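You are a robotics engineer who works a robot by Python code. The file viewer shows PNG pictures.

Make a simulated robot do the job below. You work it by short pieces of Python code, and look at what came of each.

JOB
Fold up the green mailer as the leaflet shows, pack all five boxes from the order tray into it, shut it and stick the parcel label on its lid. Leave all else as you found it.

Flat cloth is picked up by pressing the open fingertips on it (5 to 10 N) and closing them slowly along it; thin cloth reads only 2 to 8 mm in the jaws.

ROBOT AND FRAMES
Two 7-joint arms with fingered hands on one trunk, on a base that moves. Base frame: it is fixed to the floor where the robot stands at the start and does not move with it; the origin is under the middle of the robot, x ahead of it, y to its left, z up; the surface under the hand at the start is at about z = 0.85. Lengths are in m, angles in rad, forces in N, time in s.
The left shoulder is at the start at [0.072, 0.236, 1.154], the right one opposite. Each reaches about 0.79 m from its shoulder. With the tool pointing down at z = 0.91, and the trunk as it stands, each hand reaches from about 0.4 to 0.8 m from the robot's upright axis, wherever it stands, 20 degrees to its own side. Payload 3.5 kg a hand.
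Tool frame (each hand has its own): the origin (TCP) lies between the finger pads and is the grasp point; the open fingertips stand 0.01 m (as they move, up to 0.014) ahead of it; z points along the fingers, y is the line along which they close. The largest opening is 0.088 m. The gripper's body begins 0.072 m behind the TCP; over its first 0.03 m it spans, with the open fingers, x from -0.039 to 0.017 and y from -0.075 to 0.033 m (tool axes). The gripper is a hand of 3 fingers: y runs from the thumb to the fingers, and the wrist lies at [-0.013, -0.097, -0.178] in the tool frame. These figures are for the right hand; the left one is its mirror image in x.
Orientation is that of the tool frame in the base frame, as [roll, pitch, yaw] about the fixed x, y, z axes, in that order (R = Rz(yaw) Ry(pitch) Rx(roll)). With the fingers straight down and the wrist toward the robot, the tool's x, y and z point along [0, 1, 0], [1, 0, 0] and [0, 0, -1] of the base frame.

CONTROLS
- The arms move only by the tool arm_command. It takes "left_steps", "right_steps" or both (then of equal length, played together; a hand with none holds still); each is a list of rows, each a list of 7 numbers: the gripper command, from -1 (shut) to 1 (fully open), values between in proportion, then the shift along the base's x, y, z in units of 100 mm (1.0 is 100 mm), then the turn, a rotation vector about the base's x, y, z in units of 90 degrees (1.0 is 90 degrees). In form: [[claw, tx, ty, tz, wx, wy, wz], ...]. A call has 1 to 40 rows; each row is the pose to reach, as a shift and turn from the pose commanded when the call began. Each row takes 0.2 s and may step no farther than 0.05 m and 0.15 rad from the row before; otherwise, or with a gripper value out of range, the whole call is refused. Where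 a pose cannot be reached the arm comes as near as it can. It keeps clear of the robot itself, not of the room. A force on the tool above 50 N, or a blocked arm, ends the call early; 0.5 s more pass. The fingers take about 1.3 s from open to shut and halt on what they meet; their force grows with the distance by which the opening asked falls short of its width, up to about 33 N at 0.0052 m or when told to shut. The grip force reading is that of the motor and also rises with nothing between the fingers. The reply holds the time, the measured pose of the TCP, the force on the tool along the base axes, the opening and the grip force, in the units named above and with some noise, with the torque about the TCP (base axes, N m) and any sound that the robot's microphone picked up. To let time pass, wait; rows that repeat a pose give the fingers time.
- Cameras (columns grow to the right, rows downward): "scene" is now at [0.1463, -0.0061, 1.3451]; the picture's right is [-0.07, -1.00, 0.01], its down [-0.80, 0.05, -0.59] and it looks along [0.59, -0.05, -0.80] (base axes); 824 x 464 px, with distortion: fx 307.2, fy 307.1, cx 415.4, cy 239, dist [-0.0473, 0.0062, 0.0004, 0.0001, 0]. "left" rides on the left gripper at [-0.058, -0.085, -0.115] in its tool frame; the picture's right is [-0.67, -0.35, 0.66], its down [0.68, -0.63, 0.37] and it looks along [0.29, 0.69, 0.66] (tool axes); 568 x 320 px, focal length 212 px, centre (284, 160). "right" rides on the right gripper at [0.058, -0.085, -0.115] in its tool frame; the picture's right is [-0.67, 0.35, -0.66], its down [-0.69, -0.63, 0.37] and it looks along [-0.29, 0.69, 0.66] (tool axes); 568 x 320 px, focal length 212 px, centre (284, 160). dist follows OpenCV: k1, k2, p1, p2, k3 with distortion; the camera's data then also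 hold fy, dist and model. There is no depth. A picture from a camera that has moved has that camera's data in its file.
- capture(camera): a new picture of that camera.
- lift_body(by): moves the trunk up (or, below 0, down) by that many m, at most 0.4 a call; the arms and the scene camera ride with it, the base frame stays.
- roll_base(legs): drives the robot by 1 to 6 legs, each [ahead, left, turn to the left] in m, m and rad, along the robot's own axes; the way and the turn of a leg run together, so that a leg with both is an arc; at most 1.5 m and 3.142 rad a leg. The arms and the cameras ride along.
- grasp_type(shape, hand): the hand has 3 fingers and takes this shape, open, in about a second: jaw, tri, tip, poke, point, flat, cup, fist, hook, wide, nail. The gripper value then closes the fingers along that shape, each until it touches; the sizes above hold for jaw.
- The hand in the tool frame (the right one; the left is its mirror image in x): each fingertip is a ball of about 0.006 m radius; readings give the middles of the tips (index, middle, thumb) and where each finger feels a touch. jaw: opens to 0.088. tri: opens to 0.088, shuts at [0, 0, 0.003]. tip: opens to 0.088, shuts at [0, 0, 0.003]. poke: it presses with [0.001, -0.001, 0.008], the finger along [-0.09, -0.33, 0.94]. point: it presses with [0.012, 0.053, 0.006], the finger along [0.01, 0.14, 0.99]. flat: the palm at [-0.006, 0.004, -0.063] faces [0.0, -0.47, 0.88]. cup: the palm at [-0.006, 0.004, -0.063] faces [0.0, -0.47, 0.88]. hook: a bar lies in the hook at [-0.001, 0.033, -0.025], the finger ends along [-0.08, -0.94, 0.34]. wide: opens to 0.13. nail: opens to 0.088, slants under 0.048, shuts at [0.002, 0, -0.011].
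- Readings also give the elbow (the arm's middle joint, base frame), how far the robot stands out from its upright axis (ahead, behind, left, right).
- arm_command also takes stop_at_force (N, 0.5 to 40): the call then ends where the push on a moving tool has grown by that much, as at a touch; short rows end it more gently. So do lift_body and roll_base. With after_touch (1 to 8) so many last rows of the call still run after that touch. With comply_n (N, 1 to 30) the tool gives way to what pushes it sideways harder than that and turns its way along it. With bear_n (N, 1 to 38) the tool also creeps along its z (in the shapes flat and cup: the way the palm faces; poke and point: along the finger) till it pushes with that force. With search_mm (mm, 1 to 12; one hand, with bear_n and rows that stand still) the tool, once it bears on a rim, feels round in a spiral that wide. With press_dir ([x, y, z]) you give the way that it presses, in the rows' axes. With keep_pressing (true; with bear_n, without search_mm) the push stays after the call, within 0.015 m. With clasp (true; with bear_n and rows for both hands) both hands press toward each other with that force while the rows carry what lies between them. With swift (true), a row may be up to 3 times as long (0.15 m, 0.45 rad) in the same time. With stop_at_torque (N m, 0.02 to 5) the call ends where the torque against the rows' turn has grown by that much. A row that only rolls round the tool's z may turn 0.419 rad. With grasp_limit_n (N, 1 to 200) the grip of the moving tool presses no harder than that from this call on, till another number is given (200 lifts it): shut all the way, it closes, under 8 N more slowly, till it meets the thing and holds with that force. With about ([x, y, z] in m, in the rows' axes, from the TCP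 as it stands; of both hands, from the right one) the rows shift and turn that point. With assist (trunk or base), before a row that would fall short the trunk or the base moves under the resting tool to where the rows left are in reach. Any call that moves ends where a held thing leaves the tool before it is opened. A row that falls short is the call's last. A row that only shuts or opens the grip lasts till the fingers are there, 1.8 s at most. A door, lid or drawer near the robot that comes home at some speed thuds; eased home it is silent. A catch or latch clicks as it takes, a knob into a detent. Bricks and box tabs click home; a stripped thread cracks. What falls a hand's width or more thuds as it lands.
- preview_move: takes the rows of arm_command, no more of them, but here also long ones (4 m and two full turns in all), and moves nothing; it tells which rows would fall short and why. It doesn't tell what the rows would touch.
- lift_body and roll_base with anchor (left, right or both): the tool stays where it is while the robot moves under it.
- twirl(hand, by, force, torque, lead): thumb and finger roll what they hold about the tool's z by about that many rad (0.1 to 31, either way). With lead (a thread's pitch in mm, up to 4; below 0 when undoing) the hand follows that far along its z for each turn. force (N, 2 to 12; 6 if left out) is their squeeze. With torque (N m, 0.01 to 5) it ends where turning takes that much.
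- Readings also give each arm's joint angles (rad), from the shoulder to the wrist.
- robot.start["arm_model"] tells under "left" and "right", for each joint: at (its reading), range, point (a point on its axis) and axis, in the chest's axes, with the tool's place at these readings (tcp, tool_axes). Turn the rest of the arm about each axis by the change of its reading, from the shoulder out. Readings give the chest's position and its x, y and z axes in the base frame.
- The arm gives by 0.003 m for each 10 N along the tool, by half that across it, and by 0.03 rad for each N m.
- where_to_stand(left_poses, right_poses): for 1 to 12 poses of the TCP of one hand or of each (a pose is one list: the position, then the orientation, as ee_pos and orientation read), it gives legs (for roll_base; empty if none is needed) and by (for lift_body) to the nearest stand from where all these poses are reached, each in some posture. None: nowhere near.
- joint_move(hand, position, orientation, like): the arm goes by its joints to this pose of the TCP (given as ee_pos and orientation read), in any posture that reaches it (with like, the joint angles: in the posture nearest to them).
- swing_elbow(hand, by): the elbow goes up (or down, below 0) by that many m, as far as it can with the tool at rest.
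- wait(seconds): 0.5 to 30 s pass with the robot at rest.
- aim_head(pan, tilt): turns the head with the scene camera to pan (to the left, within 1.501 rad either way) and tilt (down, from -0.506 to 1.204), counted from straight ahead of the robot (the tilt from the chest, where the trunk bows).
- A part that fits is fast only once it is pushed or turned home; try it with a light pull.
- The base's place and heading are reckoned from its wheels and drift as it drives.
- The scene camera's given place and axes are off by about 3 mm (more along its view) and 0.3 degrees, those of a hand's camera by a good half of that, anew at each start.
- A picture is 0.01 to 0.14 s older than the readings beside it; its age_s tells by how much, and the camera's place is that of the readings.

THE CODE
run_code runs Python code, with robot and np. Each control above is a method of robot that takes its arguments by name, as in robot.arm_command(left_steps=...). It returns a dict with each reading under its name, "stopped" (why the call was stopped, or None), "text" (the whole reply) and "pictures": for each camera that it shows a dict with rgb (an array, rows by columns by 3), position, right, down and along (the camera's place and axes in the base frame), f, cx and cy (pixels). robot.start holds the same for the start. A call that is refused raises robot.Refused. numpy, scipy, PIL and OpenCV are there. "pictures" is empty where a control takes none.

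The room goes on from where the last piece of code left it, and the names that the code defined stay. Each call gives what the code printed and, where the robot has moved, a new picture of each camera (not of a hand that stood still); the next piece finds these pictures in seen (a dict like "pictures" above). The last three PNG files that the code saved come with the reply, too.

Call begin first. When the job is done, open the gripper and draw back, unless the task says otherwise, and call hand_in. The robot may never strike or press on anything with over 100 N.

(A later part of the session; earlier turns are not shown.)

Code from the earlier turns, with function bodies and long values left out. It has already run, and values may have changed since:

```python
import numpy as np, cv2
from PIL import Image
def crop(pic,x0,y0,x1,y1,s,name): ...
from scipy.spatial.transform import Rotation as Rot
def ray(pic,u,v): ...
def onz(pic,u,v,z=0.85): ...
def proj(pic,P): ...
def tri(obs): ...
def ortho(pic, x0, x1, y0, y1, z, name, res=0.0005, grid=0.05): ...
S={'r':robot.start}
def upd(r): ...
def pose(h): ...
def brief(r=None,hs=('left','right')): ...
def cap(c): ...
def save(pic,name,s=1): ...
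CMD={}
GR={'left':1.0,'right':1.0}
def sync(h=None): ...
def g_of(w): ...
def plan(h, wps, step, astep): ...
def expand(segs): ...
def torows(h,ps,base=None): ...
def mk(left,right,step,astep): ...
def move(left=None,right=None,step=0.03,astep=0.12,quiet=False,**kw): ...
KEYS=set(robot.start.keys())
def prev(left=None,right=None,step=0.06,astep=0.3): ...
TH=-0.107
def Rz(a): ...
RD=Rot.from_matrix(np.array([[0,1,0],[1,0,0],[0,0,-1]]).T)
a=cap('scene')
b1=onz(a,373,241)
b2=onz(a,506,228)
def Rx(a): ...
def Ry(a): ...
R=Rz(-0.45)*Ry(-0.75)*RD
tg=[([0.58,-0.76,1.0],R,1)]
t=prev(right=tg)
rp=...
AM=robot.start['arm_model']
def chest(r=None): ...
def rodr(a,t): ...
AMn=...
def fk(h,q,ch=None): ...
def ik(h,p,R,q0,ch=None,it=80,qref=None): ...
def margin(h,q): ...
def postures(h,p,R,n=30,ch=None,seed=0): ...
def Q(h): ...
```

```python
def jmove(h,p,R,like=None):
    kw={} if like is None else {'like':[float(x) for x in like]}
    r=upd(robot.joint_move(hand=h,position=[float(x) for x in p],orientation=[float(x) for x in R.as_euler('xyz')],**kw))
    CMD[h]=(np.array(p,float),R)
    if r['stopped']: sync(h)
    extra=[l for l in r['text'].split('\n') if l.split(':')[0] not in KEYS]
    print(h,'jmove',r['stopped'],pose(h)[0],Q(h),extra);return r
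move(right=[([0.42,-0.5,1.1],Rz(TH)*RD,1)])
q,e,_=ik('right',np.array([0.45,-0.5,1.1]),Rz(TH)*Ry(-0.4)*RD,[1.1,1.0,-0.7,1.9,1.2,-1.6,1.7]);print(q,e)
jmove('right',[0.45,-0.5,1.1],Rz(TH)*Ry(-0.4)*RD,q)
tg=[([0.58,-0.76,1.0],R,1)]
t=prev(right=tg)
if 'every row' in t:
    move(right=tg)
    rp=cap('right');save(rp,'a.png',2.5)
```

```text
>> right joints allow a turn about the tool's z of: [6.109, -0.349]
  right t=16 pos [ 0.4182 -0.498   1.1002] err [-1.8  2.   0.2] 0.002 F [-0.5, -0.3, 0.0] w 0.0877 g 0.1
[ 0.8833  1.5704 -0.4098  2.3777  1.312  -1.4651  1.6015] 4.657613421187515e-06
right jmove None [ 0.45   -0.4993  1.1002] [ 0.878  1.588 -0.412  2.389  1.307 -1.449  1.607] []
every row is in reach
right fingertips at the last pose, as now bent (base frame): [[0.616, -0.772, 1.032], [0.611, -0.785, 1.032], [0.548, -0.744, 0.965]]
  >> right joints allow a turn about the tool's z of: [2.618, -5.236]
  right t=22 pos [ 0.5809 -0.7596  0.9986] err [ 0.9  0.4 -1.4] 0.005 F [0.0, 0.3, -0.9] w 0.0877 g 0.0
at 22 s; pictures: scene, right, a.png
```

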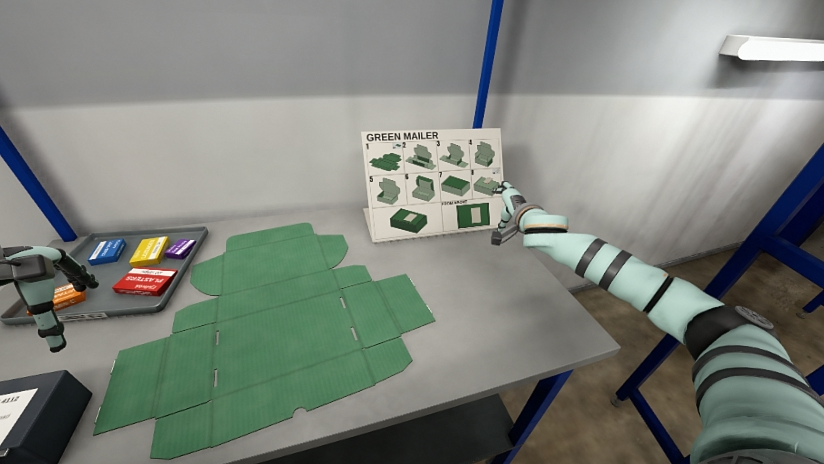

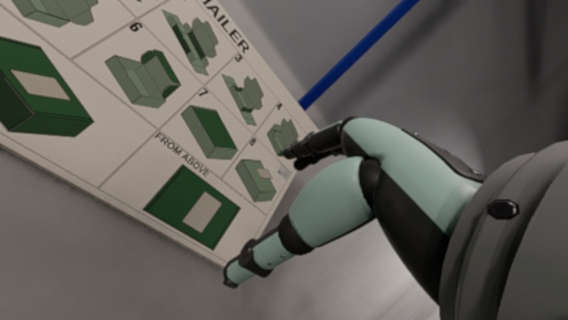

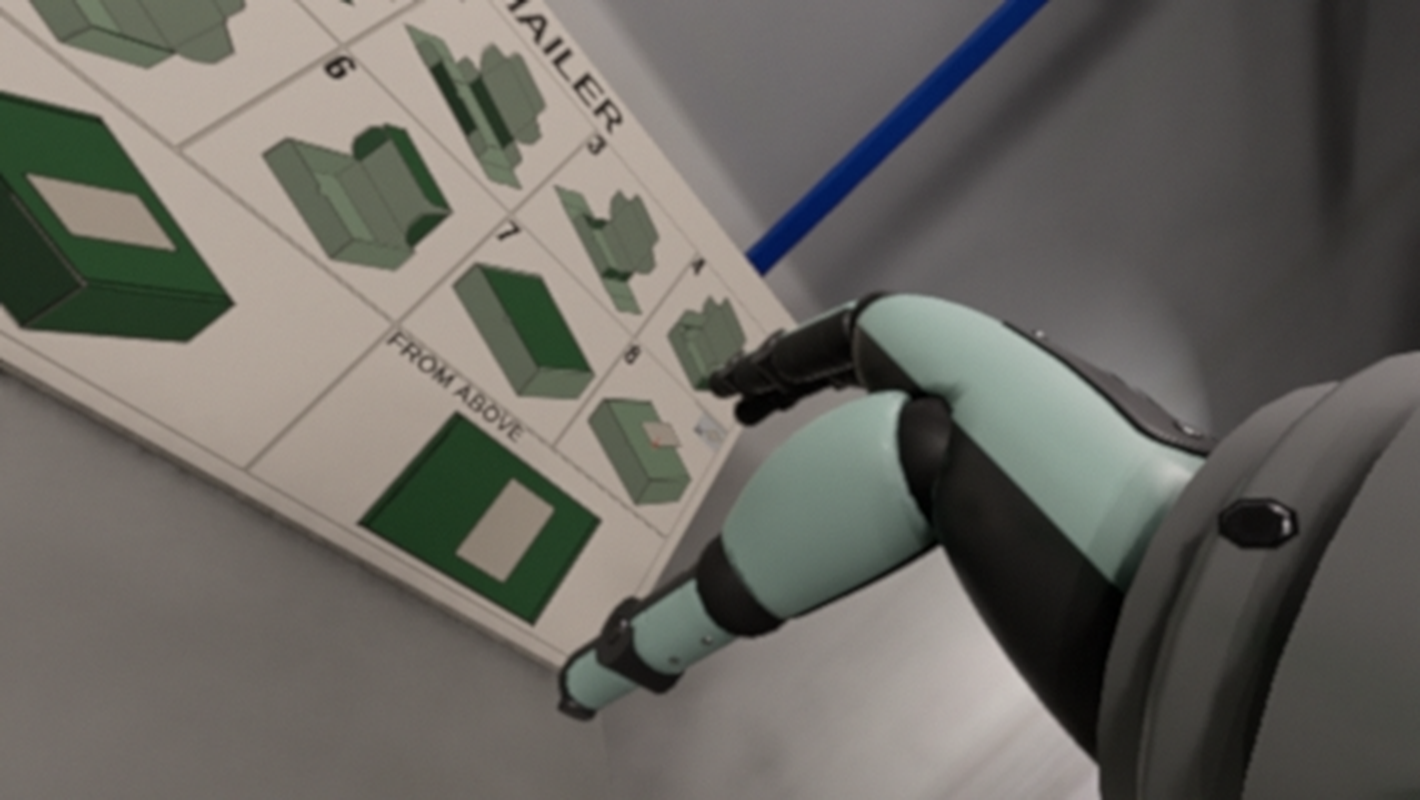

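```python
H=cv2.getPerspectiveTransform(np.float32([[457,411],[601,520],[535,624],[359,523]])/2.5,np.float32([[-132,88],[132,88],[132,-88],[-132,-88]]))
print(cv2.perspectiveTransform(np.float32([[[514,478],[554,510],[504,583],[455,552]]])/2.5,H))
def planeview(pic,o,ex,ey,w,h,res,name):
    xs=np.arange(0,w,res);ys=np.arange(0,h,res);X,Y=np.meshgrid(xs,ys)
    P=np.array(o)+X.reshape(-1,1)*np.array(ex)+Y.reshape(-1,1)*np.array(ey)
    uv=proj(pic,P).reshape(X.shape+(2,)).astype(np.float32)
    im=cv2.remap(np.ascontiguousarray(pic['rgb']),uv[...,0],uv[...,1],cv2.INTER_CUBIC)
    if name: Image.fromarray(im).save(name)
    return im
ex=(b2-b1)/np.linalg.norm(b2-b1);up=np.array([0.8135,-0.9705,1.1147])-b2;up-=ex*(up@ex);hh=np.linalg.norm(up);up/=hh
planeview(rp,b1+up*(hh+0.02)-ex*0.03,ex,-up,0.48,0.36,0.0004,'a.png')
tg=[([0.63,-0.74,1.1],Rz(-0.6)*Ry(-0.6)*RD,1)]
t=prev(right=tg)
if 'every row' in t:
    move(right=tg)
    rp2=cap('right');planeview(rp2,b1+up*(hh+0.02)-ex*0.03,ex,-up,0.48,0.36,0.0004,'b.png')
```

```text
[[[-17.6587  60.9952]
  [ 58.3601  57.6465]
  [ 58.6918 -62.7927]
  [-21.0263 -61.1675]]]
every row is in reach
right fingertips at the last pose, as now bent (base frame): [[0.667, -0.759, 1.126], [0.66, -0.772, 1.126], [0.596, -0.717, 1.071]]
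  >> right joints allow a turn about the tool's z of: [1.571, -1.571]
  right t=24 pos [ 0.6322 -0.7402  1.1007] err [ 2.2 -0.2  0.7] 0.006 F [0.2, 0.4, 1.0] w 0.0877 g 0.1
at 23 s; pictures: scene, right, a.png, b.png
```

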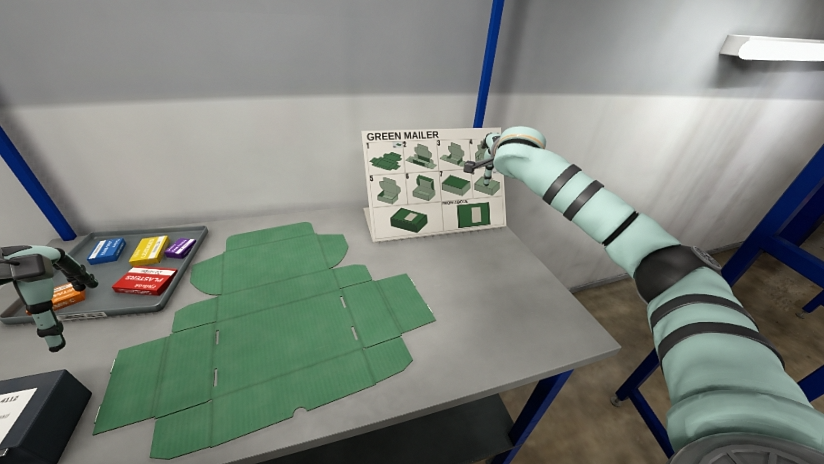

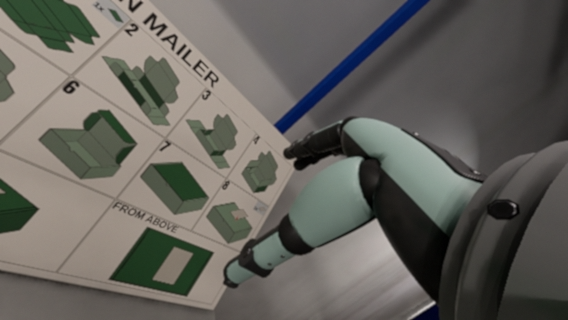

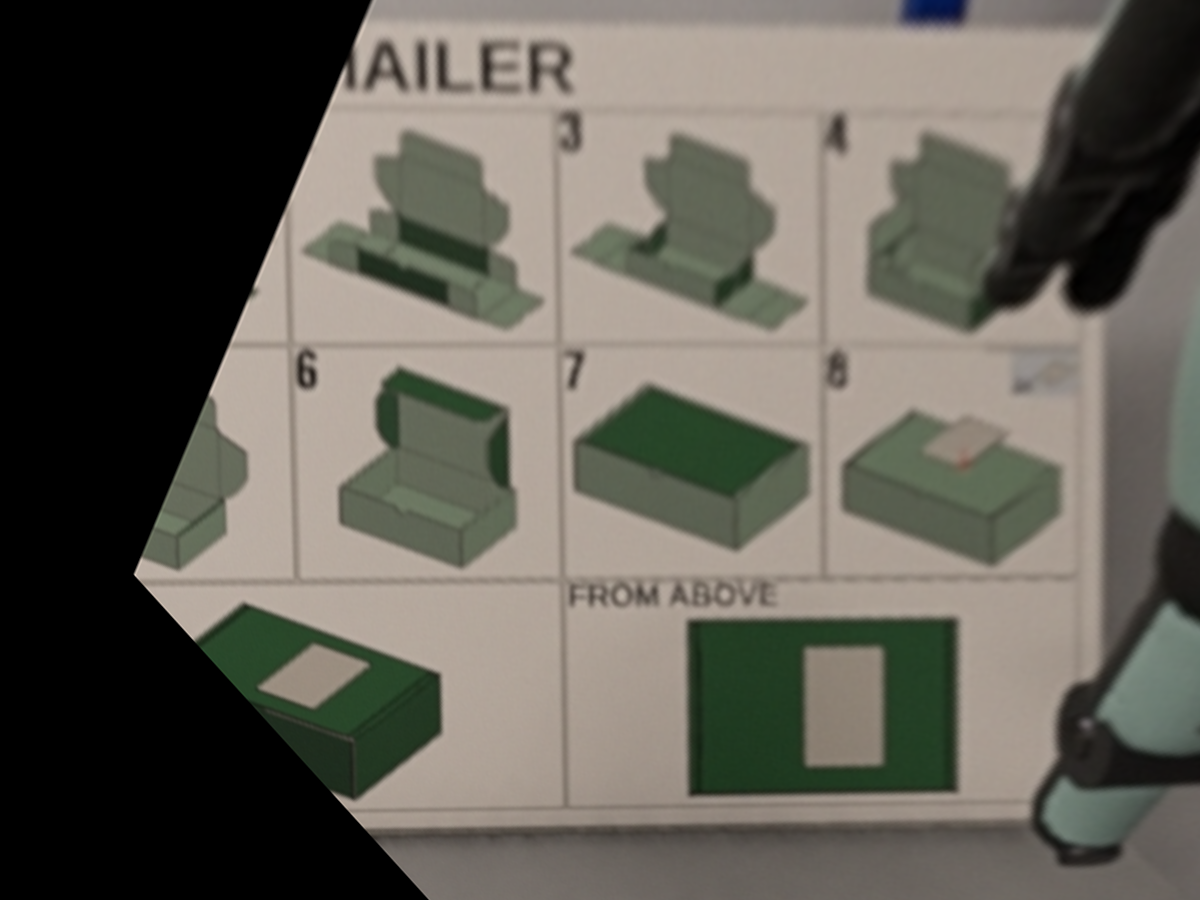

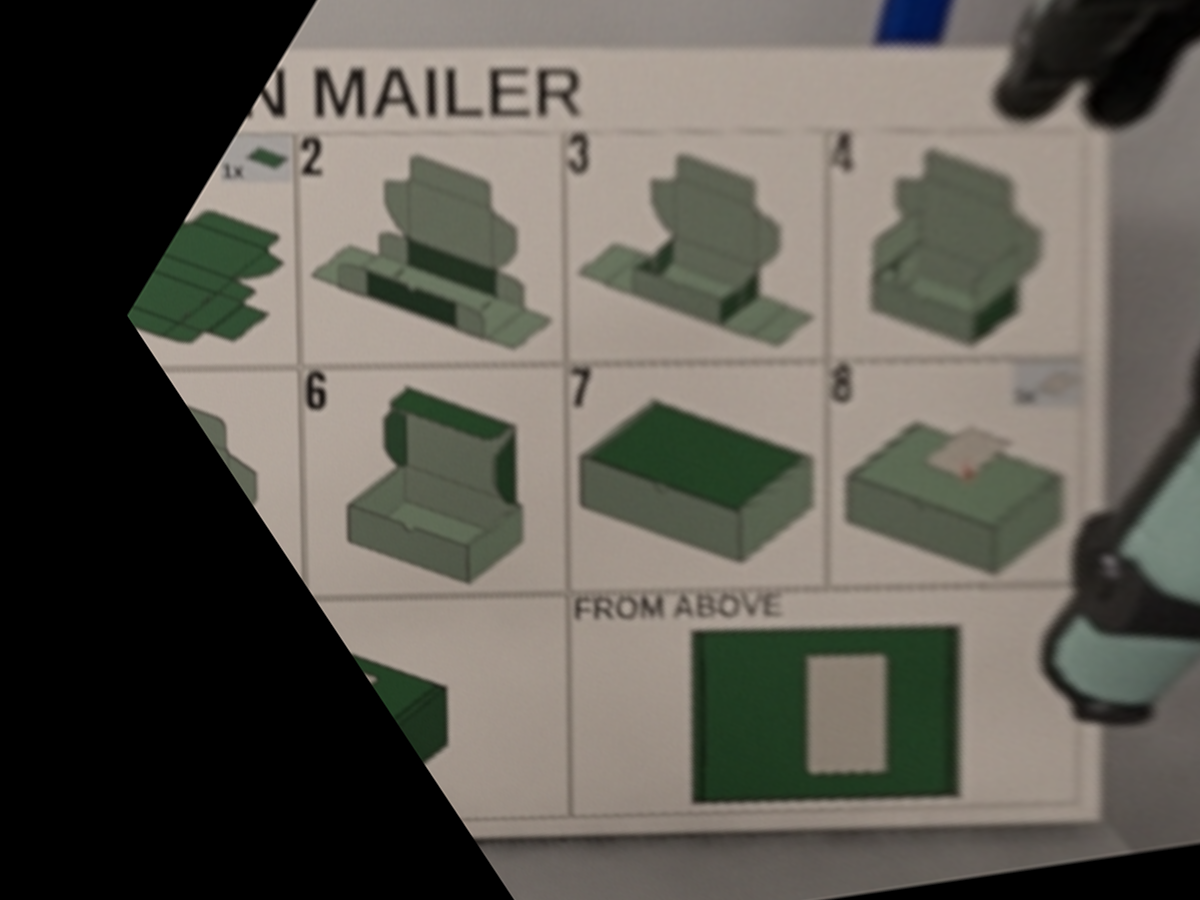

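```python
move(right=[([0.45,-0.6,1.08],Rz(TH)*Ry(-0.3)*RD,1)],left=[([0.50,0.15,1.08],Rz(TH)*Ry(-0.3)*RD,1)])
upd(robot.aim_head(pan=0.0,tilt=0.75))
a=cap('scene');A0=a
class Fr:
    def __init__(s,x,y,th,z=0.85): s.o=np.array([x,y,z]);s.th=th;s.R=Rz(th)
    def __call__(s,u,v,w=0): return s.o+s.R.apply([u,v,w])
    def inv(s,P): return s.R.inv().apply(np.array(P)-s.o)
M=Fr(0.587,-0.24,TH)
def top(pic,F,u0,u1,v0,v1,w,name,res=0.0005,grid=0.05):
    us=np.arange(u1,u0,-res);vs=np.arange(v1,v0,-res)
    U,V=np.meshgrid(us,vs,indexing='ij')
    P=F.o+F.R.apply(np.stack([U.ravel(),V.ravel(),np.full(U.size,w)],1))
    uv=proj(pic,P).reshape(U.shape+(2,)).astype(np.float32)
    im=np.ascontiguousarray(cv2.remap(np.ascontiguousarray(pic['rgb']),uv[...,0],uv[...,1],cv2.INTER_CUBIC))
    if grid:
        for gx in np.arange(np.ceil(u0/grid)*grid,u1,grid):
            r=int(round((u1-gx)/res));cv2.putText(im,'%.2f'%gx,(2,r+4),0,0.4,(255,255,0),1)
            for gy in np.arange(np.ceil(v0/grid)*grid,v1,grid):
                c=int(round((v1-gy)/res));cv2.drawMarker(im,(c,r),(255,255,0),cv2.MARKER_CROSS,5,1)
        for gy in np.arange(np.ceil(v0/grid)*grid,v1,grid):
            c=int(round((v1-gy)/res));cv2.putText(im,'%.2f'%gy,(c-16,12),0,0.4,(255,255,0),1)
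    if name: Image.fromarray(im).save(name)
    return im
top(a,M,-0.22,0.42,-0.35,0.35,0.002,'a.png');
```

```text
>> left joints allow a turn about the tool's z of: [1.92, -1.047] | right joints allow a turn about the tool's z of: [1.222, -0.175]
  left t=26 pos [0.4982 0.1476 1.0838] err [-1.8 -2.4  3.8] 0.004 F [0.2, 0.3, 0.7] w 0.0877 g 0.0
  right t=26 pos [ 0.4482 -0.6007  1.0763] err [-1.8 -0.7 -3.7] 0.005 F [0.4, 0.3, -0.2] w 0.0877 g 0.1
at 28 s; pictures: scene, right, left, a.png
```

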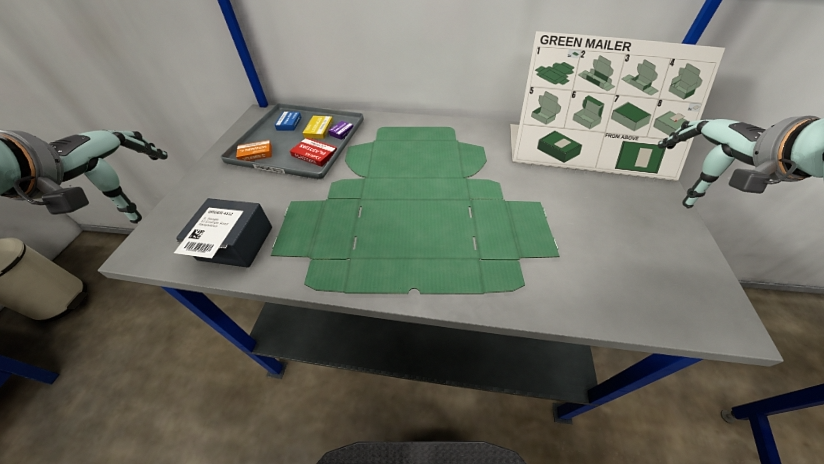

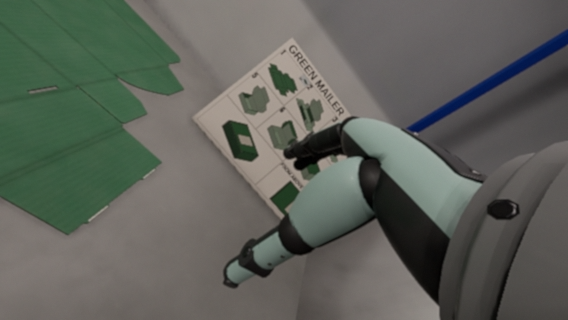

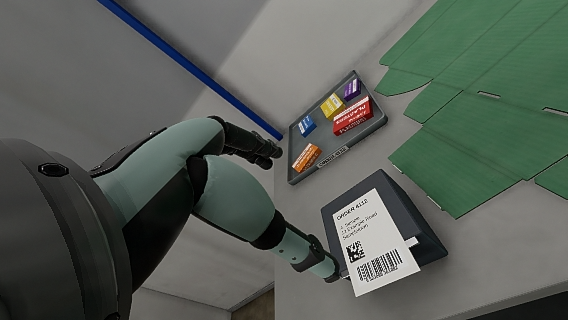

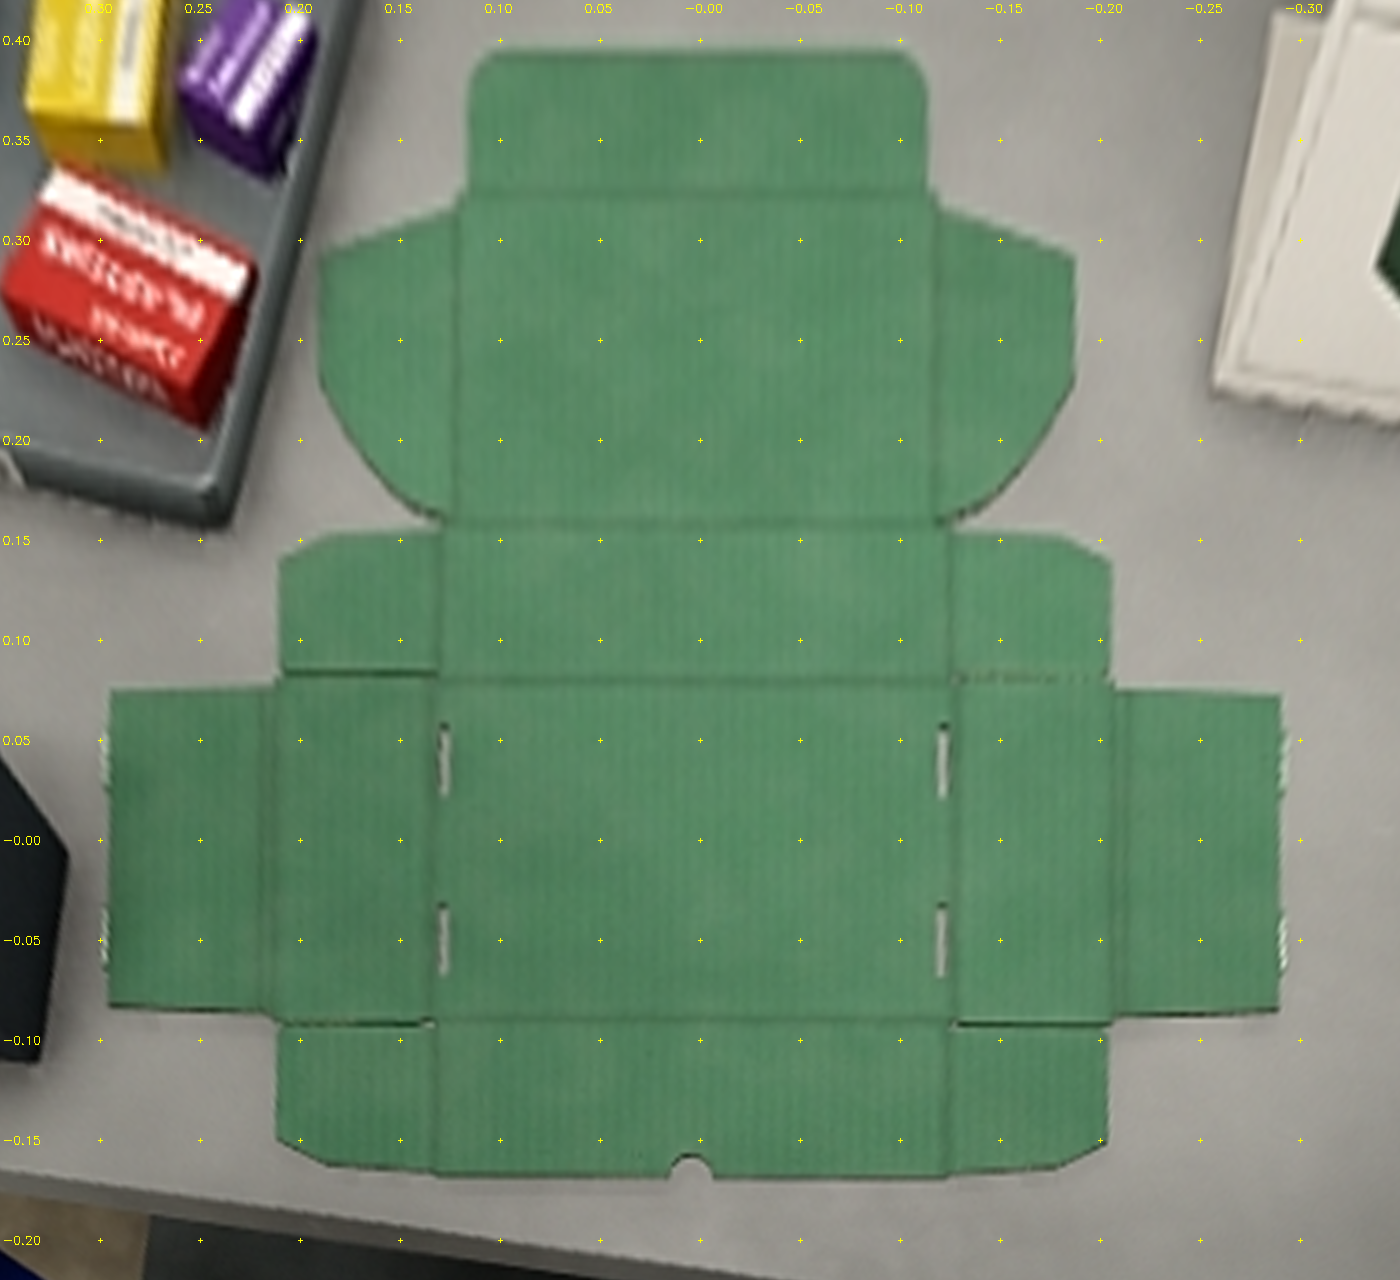

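```python
M=Fr(*M(-0.005,0.003)[:2],TH)
def shape(h,s):
    r=upd(robot.grasp_type(shape=s,hand=h));GR[h]=1.0;return r
def tips(h):
    p,R=pose(h);return p+R.apply(np.array(S['r'][h+'_fingertips']))
def TR(yaw=0,pitch=0,roll=0):
    # yaw: heading of the hand (deg, relative to mailer), pitch: fingers tilted forward, roll about heading
    return Rz(TH+np.radians(yaw))*Rx(np.radians(roll))*Ry(-np.radians(pitch))*RD
tg=[(M(-0.2,-0.02,0.25),TR(80,20,-40),1)]
t=prev(right=tg)
move(right=tg)
upd(robot.aim_head(pan=-0.15,tilt=0.6))
ims=[]
def snap(h,lab):
    a=cap('scene');c=proj(a,pose(h)[0])[0].astype(int)
    x0=max(0,c[0]-80);y0=max(0,c[1]-110)
    im=np.ascontiguousarray(cv2.resize(a['rgb'][y0:y0+180,x0:x0+260],None,fx=1.9,fy=1.9,interpolation=cv2.INTER_CUBIC))
    for P in tips(h):
        q=(proj(a,P)[0]-[x0,y0]+0.5)*1.9;cv2.circle(im,(int(q[0]),int(q[1])),2,(255,0,0),-1)
    cv2.putText(im,lab,(5,20),0,0.7,(255,255,0),2);ims.append(im)
    print(lab,S['r'][h+'_fingertips'],S['r'][h+'_width'])
snap('right','jaw')
move(right=[(None,None,-1)],grasp_limit_n=5,quiet=True);snap('right','jaw shut')
shape('right','nail');snap('right','nail')
move(right=[(None,None,g_of(0.04))],quiet=True);snap('right','nail 40')
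move(right=[(None,None,g_of(0.015))],quiet=True);snap('right','nail 15')
shape('right','point');snap('right','point')
shape('right','poke');snap('right','poke')
shape('right','flat');snap('right','flat')
shape('right','wide');snap('right','wide')
Image.fromarray(np.vstack([np.hstack(ims[i*3:i*3+3]) for i in range(3)])).save('a.png')
```

```text
every row is in reach
right fingertips at the last pose, as now bent (base frame): [[0.382, -0.186, 1.108], [0.393, -0.188, 1.117], [0.38, -0.283, 1.086]]
  >> right joints allow a turn about the tool's z of: [0.349, 0.0]
  right t=32 pos [ 0.3812 -0.2351  1.0999] err [-0.2 -0.1 -0.1] 0.008 F [-0.1, -0.1, -0.2] w 0.0877 g 0.0
jaw [[0.0058, 0.0488, 0.0016], [-0.0099, 0.0498, 0.0028], [-0.0005, -0.0505, 0.0008]] 0.0877
  >> left_mean force: [0.07, 0.1, -0.06] | right_mean force: [-0.05, 0.06, -0.03] | right joints allow a turn about the tool's z of: [0.349, 0.0]
jaw shut [[0.0048, 0.0005, 0.0042], [-0.0091, 0.0026, 0.0028], [-0.001, -0.0077, 0.003]] 0.0
nail [[0.0012, 0.0461, 0.0032], [-0.0078, -0.0052, -0.0371], [0.0005, -0.048, 0.0023]] 0.081
  >> left_mean force: [-0.08, -0.02, -0.06] | right_mean force: [-0.03, -0.01, -0.03] | right joints allow a turn about the tool's z of: [0.349, 0.0]
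nail 40 [[0.0013, 0.0264, -0.0109], [-0.0081, -0.0029, -0.0393], [0.001, -0.0262, -0.0108]] 0.0416
  >> left_mean force: [0.03, 0.04, 0.11] | right_mean force: [-0.14, -0.07, 0.13] | right joints allow a turn about the tool's z of: [0.349, 0.0]
nail 15 [[0.0019, 0.0139, -0.0109], [-0.0081, -0.0029, -0.0393], [0.002, -0.0134, -0.0114]] 0.0161
point [[0.0111, 0.0544, -0.0005], [-0.0085, -0.0049, -0.0465], [0.0149, 0.0291, -0.0229]] 0.0
poke [[0.0008, 0.0034, 0.0029], [-0.0076, -0.0019, -0.0351], [0.0104, 0.0004, -0.0312]] 0.0
flat [[0.0076, 0.0781, -0.0171], [-0.0088, 0.0817, -0.0088], [0.0356, 0.045, -0.0375]] 0.0806
wide [[0.0053, 0.0706, -0.012], [-0.0099, 0.0737, -0.0116], [0.0097, -0.0636, -0.0072]] 0.1085
at 45 s; pictures: scene, right, a.png
```

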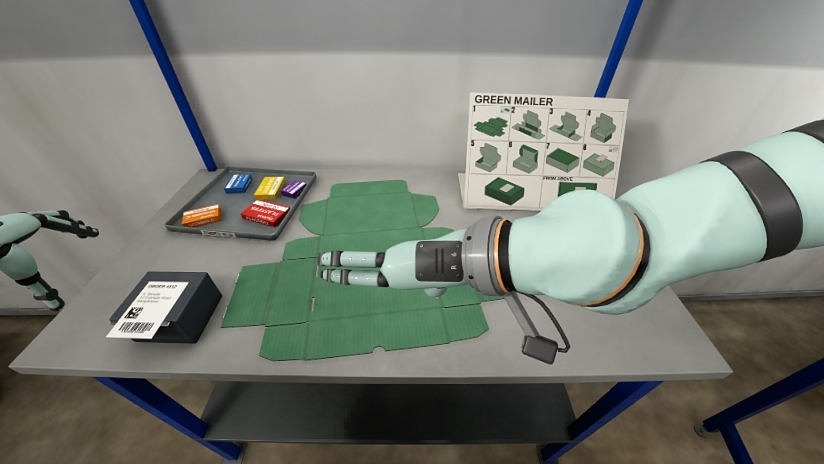

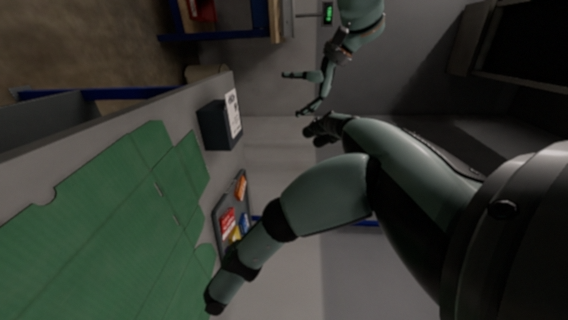

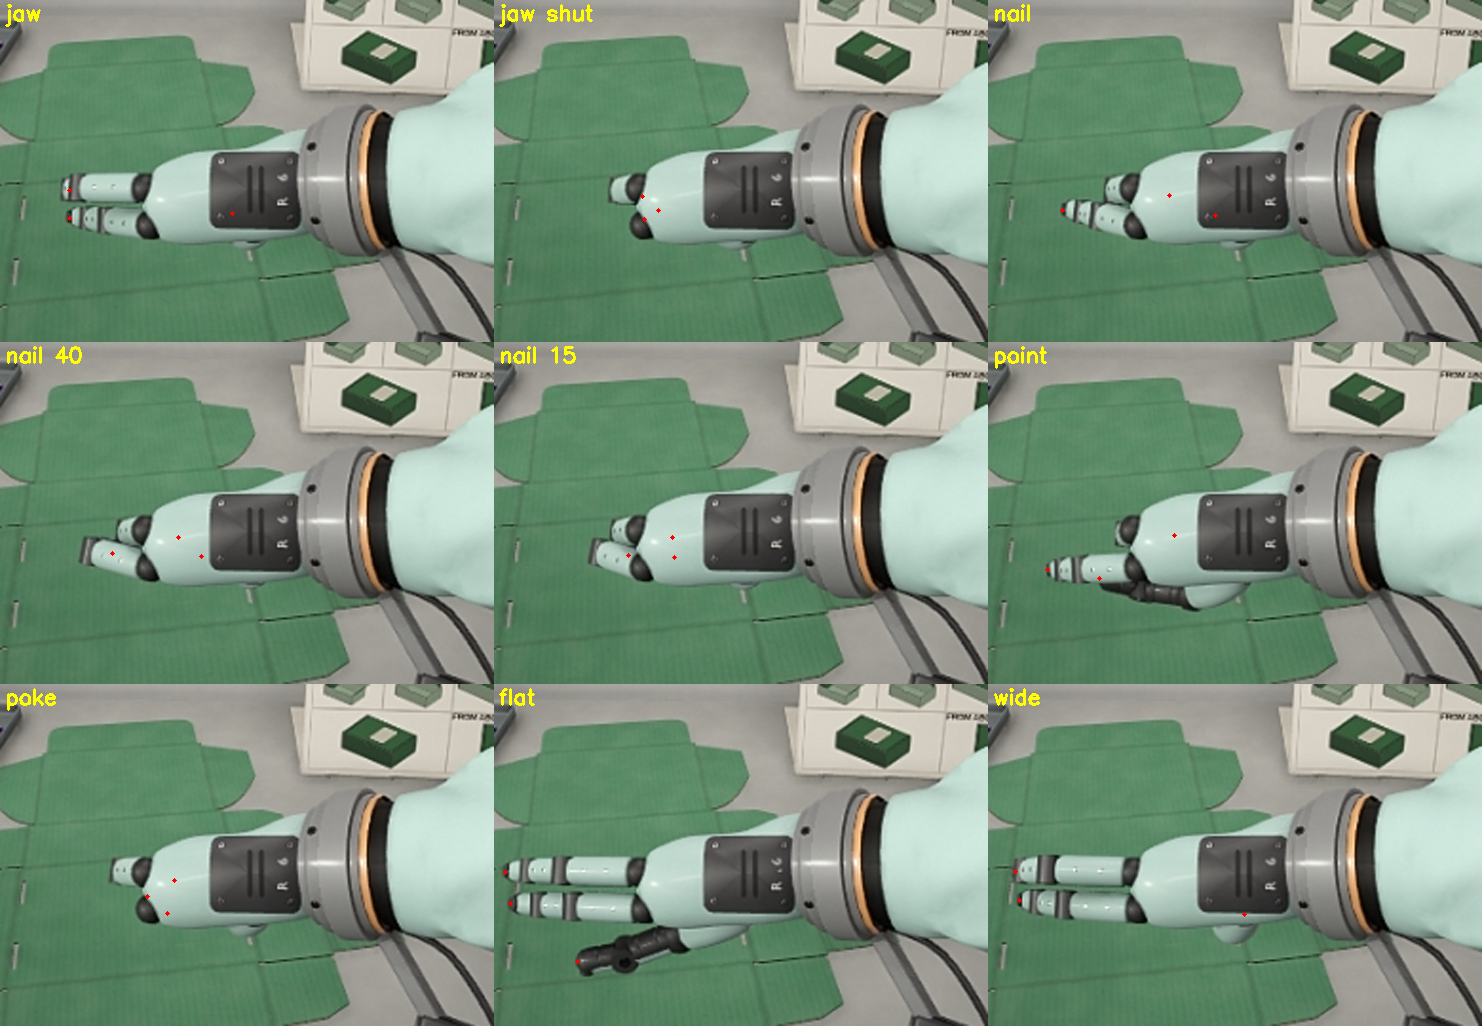

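```python
tg=[(M(-0.2,-0.02,0.25),TR(70,20,45),1)]
t=prev(right=tg)
shape('right','jaw')
move(right=tg)
ims=[]
def snap(h,lab):
    a=cap('scene');c=proj(a,pose(h)[0])[0].astype(int)
    x0=max(0,c[0]-60);y0=max(0,c[1]-70)
    im=np.ascontiguousarray(cv2.resize(a['rgb'][y0:y0+140,x0:x0+200],None,fx=2.5,fy=2.5,interpolation=cv2.INTER_CUBIC))
    for P in tips(h):
        q=(proj(a,P)[0]-[x0,y0]+0.5)*2.5;cv2.circle(im,(int(q[0]),int(q[1])),2,(255,0,0),-1)
    cv2.putText(im,lab,(5,20),0,0.7,(255,255,0),2);ims.append(im)
snap('right','jaw')
move(right=[(None,None,-1)],grasp_limit_n=5,quiet=True);snap('right','jaw shut')
shape('right','nail');snap('right','nail')
move(right=[(None,None,g_of(0.04))],quiet=True);snap('right','nail 40')
move(right=[(None,None,g_of(0.015))],quiet=True);snap('right','nail 15')
shape('right','point');snap('right','point')
shape('right','poke');snap('right','poke')
shape('right','flat');snap('right','flat')
shape('right','hook');snap('right','hook')
Image.fromarray(np.vstack([np.hstack(ims[i*3:i*3+3]) for i in range(3)])).save('a.png')
```

```text
right hand would fall short: row 4, 5 (row 4: joint 1, 2, 5 at its end (1 is at the shoulder); short by 0.002 m and 0.105 rad; another posture of the arm reaches the last pose; with assist the robot looks for a place from which the rows are in reach)
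right fingertips at the last pose, as now bent (base frame): [[0.428, -0.189, 1.128], [0.437, -0.191, 1.118], [0.341, -0.288, 1.091]]
  >> right hand out of reach, approached as far as the arm can: row 10 (row 10: joint 1, 2, 5 at its end (1 is at the shoulder); short by 0.002 m and 0.07 rad) | right joints allow a turn about the tool's z of: [0.349, 0.0]
  right t=50 pos [ 0.3798 -0.2343  1.1002] err [-1.6  0.7  0.2] 0.407 F [0.0, -0.5, -0.8] w 0.0819 g 0.0
  >> left_mean force: [0.0, -0.04, -0.04] | right_mean force: [0.0, 0.0, -0.03] | right joints allow a turn about the tool's z of: [0.349, 0.0]
  right t=55 pos [ 0.38   -0.2344  1.1003] err [-1.4  0.6  0.3] 0.410 F [-0.6, 0.2, 0.3] w 0.0039 g 0.1
  >> left_mean force: [-0.1, -0.05, -0.05] | right_mean force: [0.15, 0.02, -0.07] | right joints allow a turn about the tool's z of: [0.349, 0.0]
  right t=57 pos [ 0.38   -0.2344  1.1003] err [-1.4  0.6  0.3] 0.410 F [-0.3, -1.8, -0.5] w 0.0419 g 0.1
  >> left_mean force: [-0.1, 0.03, 0.07] | right_mean force: [0.01, -0.18, 0.13] | right joints allow a turn about the tool's z of: [0.349, 0.0]
  right t=58 pos [ 0.38   -0.2344  1.1003] err [-1.4  0.6  0.3] 0.410 F [0.4, -0.5, 0.6] w 0.0148 g 0.1
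at 64 s; pictures: scene, right, a.png
```

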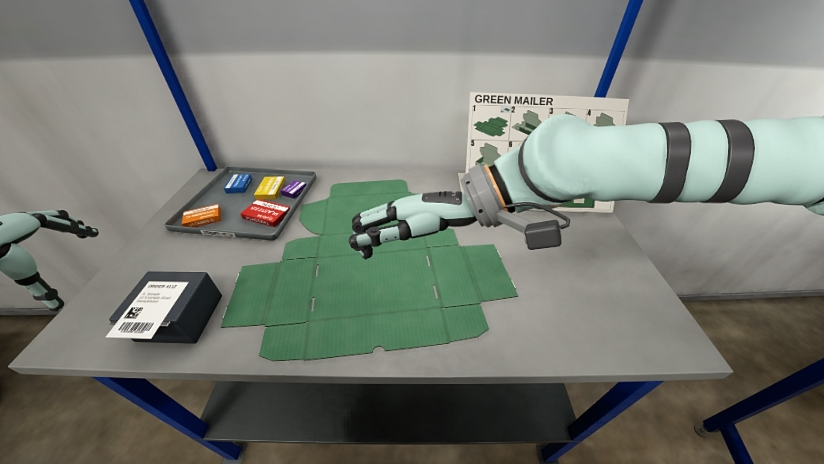

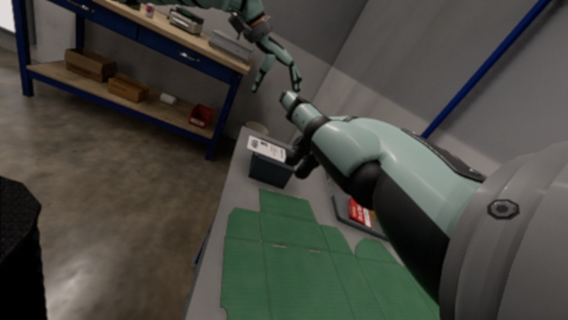

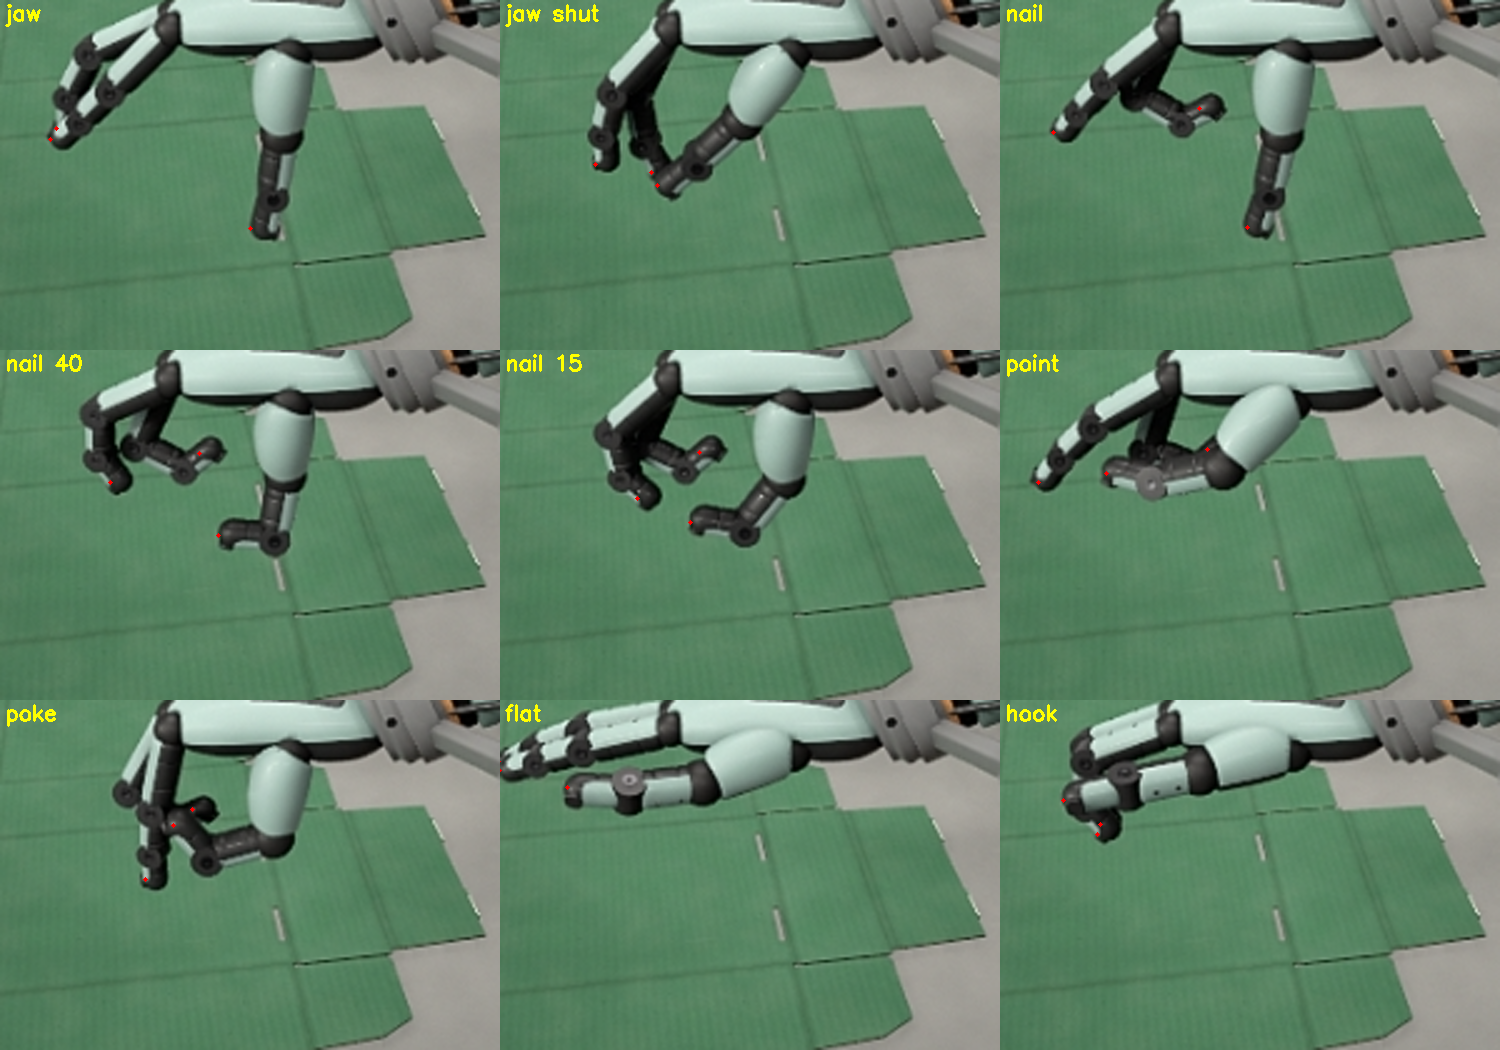

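```python
sync()
_move=move
def move(left=None,right=None,**kw):
    r=_move(left=left,right=right,**kw)
    for h in ('left','right'):
        if h+' hand out of reach' in r['text']: sync(h)
    return r
KEYS|={"left joints allow a turn about the tool's z of","right joints allow a turn about the tool's z of"}
shape('right','poke');shape('left','poke')
move(right=[(M(-0.14,-0.26,0.12),TR(20,20))],left=[(M(0.0,0.06,0.15),TR(-40,20))])
move(right=[(M(-0.14,-0.26,0.025),TR(20,20))],left=[(M(0.0,0.06,0.025),TR(-40,20))])
print(Q('left'),Q('right'))
r=move(right=[(M(-0.14,-0.26,-0.005),None)],step=0.002,stop_at_force=2.5);print(M.inv(tips('right')[0]),r['stopped'])
r=move(left=[(M(0.0,0.06,-0.005),None)],step=0.002,stop_at_force=2.5);print(M.inv(tips('left')[0]),r['stopped'])
upd(robot.aim_head(pan=0,tilt=0.8))
r=upd(robot.wait(seconds=1));print(r['text'])
```

```text
left t=70 pos [ 0.5893 -0.1774  0.9968] err [ 0.5 -0.6 -3.2] 0.006 F [0.2, 0.0, 0.6] w 0.0003 g 0.1
  right t=70 pos [ 0.4155 -0.4781  0.9694] err [ 0.1  1.9 -0.6] 0.002 F [-0.6, -0.4, 0.5] w 0.0 g 0.1
  left t=72 pos [ 0.5868 -0.1786  0.8738] err [-2.  -1.8 -1.2] 0.006 F [0.4, 0.6, -0.3] w 0.0003 g 0.1
  right t=72 pos [ 0.4148 -0.4802  0.8753] err [-0.6 -0.2  0.3] 0.004 F [-0.2, 0.0, 0.2] w 0.0 g 0.0
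[ 0.834  0.644 -0.705  1.679  0.958 -0.906  0.494] [-1.052  2.543  0.429  2.206  2.379  0.894 -0.789]
  >> right hand out of reach, approached as far as the arm can: row 11 (row 11: joint 1, 2 at its end (1 is at the shoulder); short by 0.004 m and 0.0 rad) | stopped in row 12 (right hand): the force on the tool changed by as much as was asked; the commanded pose now lies on the row's line, as far along as the tool got
  right t=75 pos [ 0.416  -0.4794  0.8571] err [ 0.6  0.6 12.1] 0.002 F [-0.8, -0.2, 0.4] w 0.0 g 0.0
[-0.138  -0.2569  0.0043] stopped in row 12 (right hand): the force on the tool changed by as much as was asked; the commanded pose now lies on the row's line, as far along as the tool got
  >> right_touch: [[0.0025, -0.0001, 0.0075], -, -] | stopped in row 9 (left hand): the force on the tool changed by as much as was asked; the commanded pose now lies on the row's line, as far along as the tool got
  left t=77 pos [ 0.5885 -0.178   0.8604] err [-0.3 -1.2 15.4] 0.006 F [0.8, -0.7, 0.7] w 0.0003 g 0.0
[-0.001   0.057   0.0079] stopped in row 9 (left hand): the force on the tool changed by as much as was asked; the commanded pose now lies on the row's line, as far along as the tool got
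time_s: 79.3
left_ee_pos: [0.5885, -0.1779, 0.8604]
left_orientation: [2.788, -0.003, 0.767]
left_wrist_force: [0.1, 0.3, 1.1]
left_mean force: [-0.12, -0.24, 0.38]
left_moment: [0.01, 0.0, 0.01]
left_width: 0.0003
left_gripper_force: 0.1
left_shape: poke
left_fingertips: [[-0.0016, 0.0002, 0.002], [0.0078, -0.0035, -0.0405], [-0.0049, -0.0024, -0.0343]]
left_joint angles: [0.82, 0.635, -0.712, 1.656, 0.941, -0.874, 0.471]
left_elbow: [0.309, 0.1626, 0.9683]
right_ee_pos: [0.4162, -0.4793, 0.8571]
right_orientation: [2.792, 0.0, 1.811]
right_wrist_force: [0.5, -0.6, 0.1]
right_mean force: [-0.05, 0.24, 0.25]
right_moment: [0.02, 0.01, 0.04]
right_width: 0.0
right_gripper_force: 0.1
right_shape: poke
right_fingertips: [[0.0021, 0.0, 0.0034], [-0.0064, -0.0031, -0.0389], [0.0051, -0.0028, -0.0346]]
right_touch: [[0.0023, -0.0017, 0.0081], -, -]
right_joint angles: [-1.145, 2.566, 0.473, 2.168, 2.344, 0.929, -0.792]
right_elbow: [0.1977, -0.6313, 1.2524]
trunk travel left (down, up): [-0.225, 0.229]
robot x, y, heading: [0.0008, -0.1748, -0.109]
stands out: [0.617, 0.242, 0.446, 0.508]
chest position: [0.0153, -0.1768, 1.1482]
chest axes: [[0.9842, -0.1051, -0.1426], [0.1062, 0.9943, 0.0005], [0.1418, -0.0156, 0.9898]]
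head pan, tilt: [-0.002, 0.798]
at 79 s; pictures: scene, right, left
```

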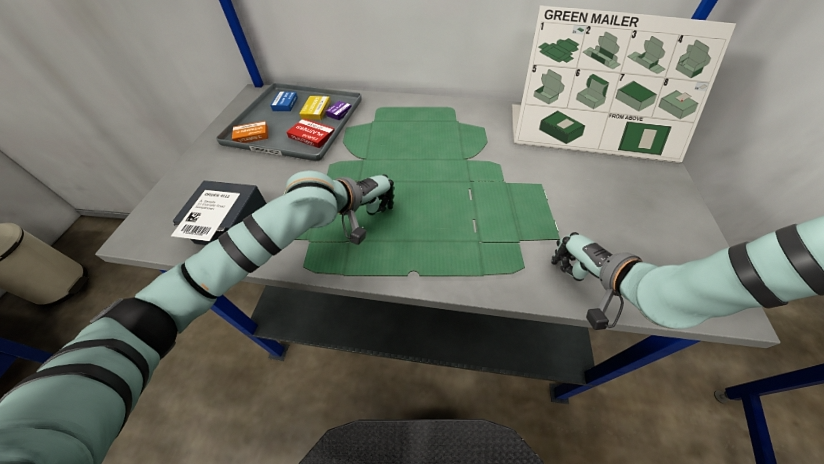

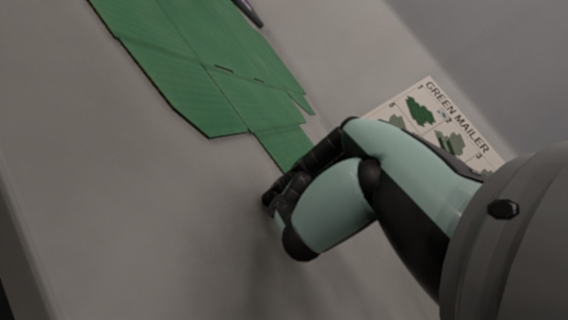

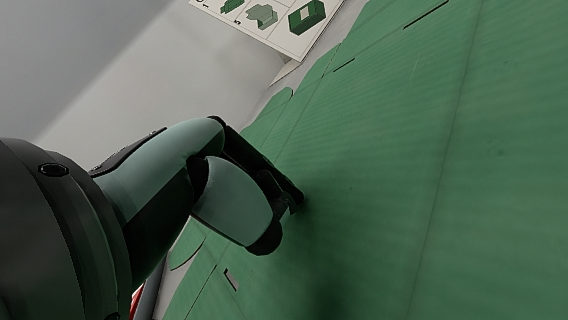

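```python
M.o[2]=0.8485
move(right=[(M(-0.14,-0.28,0.2),TR(20,20))])
p=M(-0.10,-0.28,0.2);R=TR(10,10)
q,e,_=ik('right',p,R,[1.0,1.0,-0.7,2.0,1.2,-1.4,1.3]);print(q,e)
jmove('right',p,R,q)
lp=cap('left');save(lp,'a.png',2.5)
```

```text
right t=81 pos [ 0.4137 -0.5008  1.0516] err [ 0.5 -0.9  3.1] 0.003 F [0.2, -0.5, -0.6] w 0.0 g 0.1
[ 0.8371  1.5199 -0.4497  2.2242  1.5024 -1.3368  1.223 ] 0.0002669304478665482
right jmove None [ 0.4529 -0.5057  1.0498] [ 0.86   1.552 -0.478  2.234  1.508 -1.311  1.227] ['left_touch: [[-0.0034, 0.0048, 0.0093], -, -]']
at 83 s; pictures: scene, right, a.png
```

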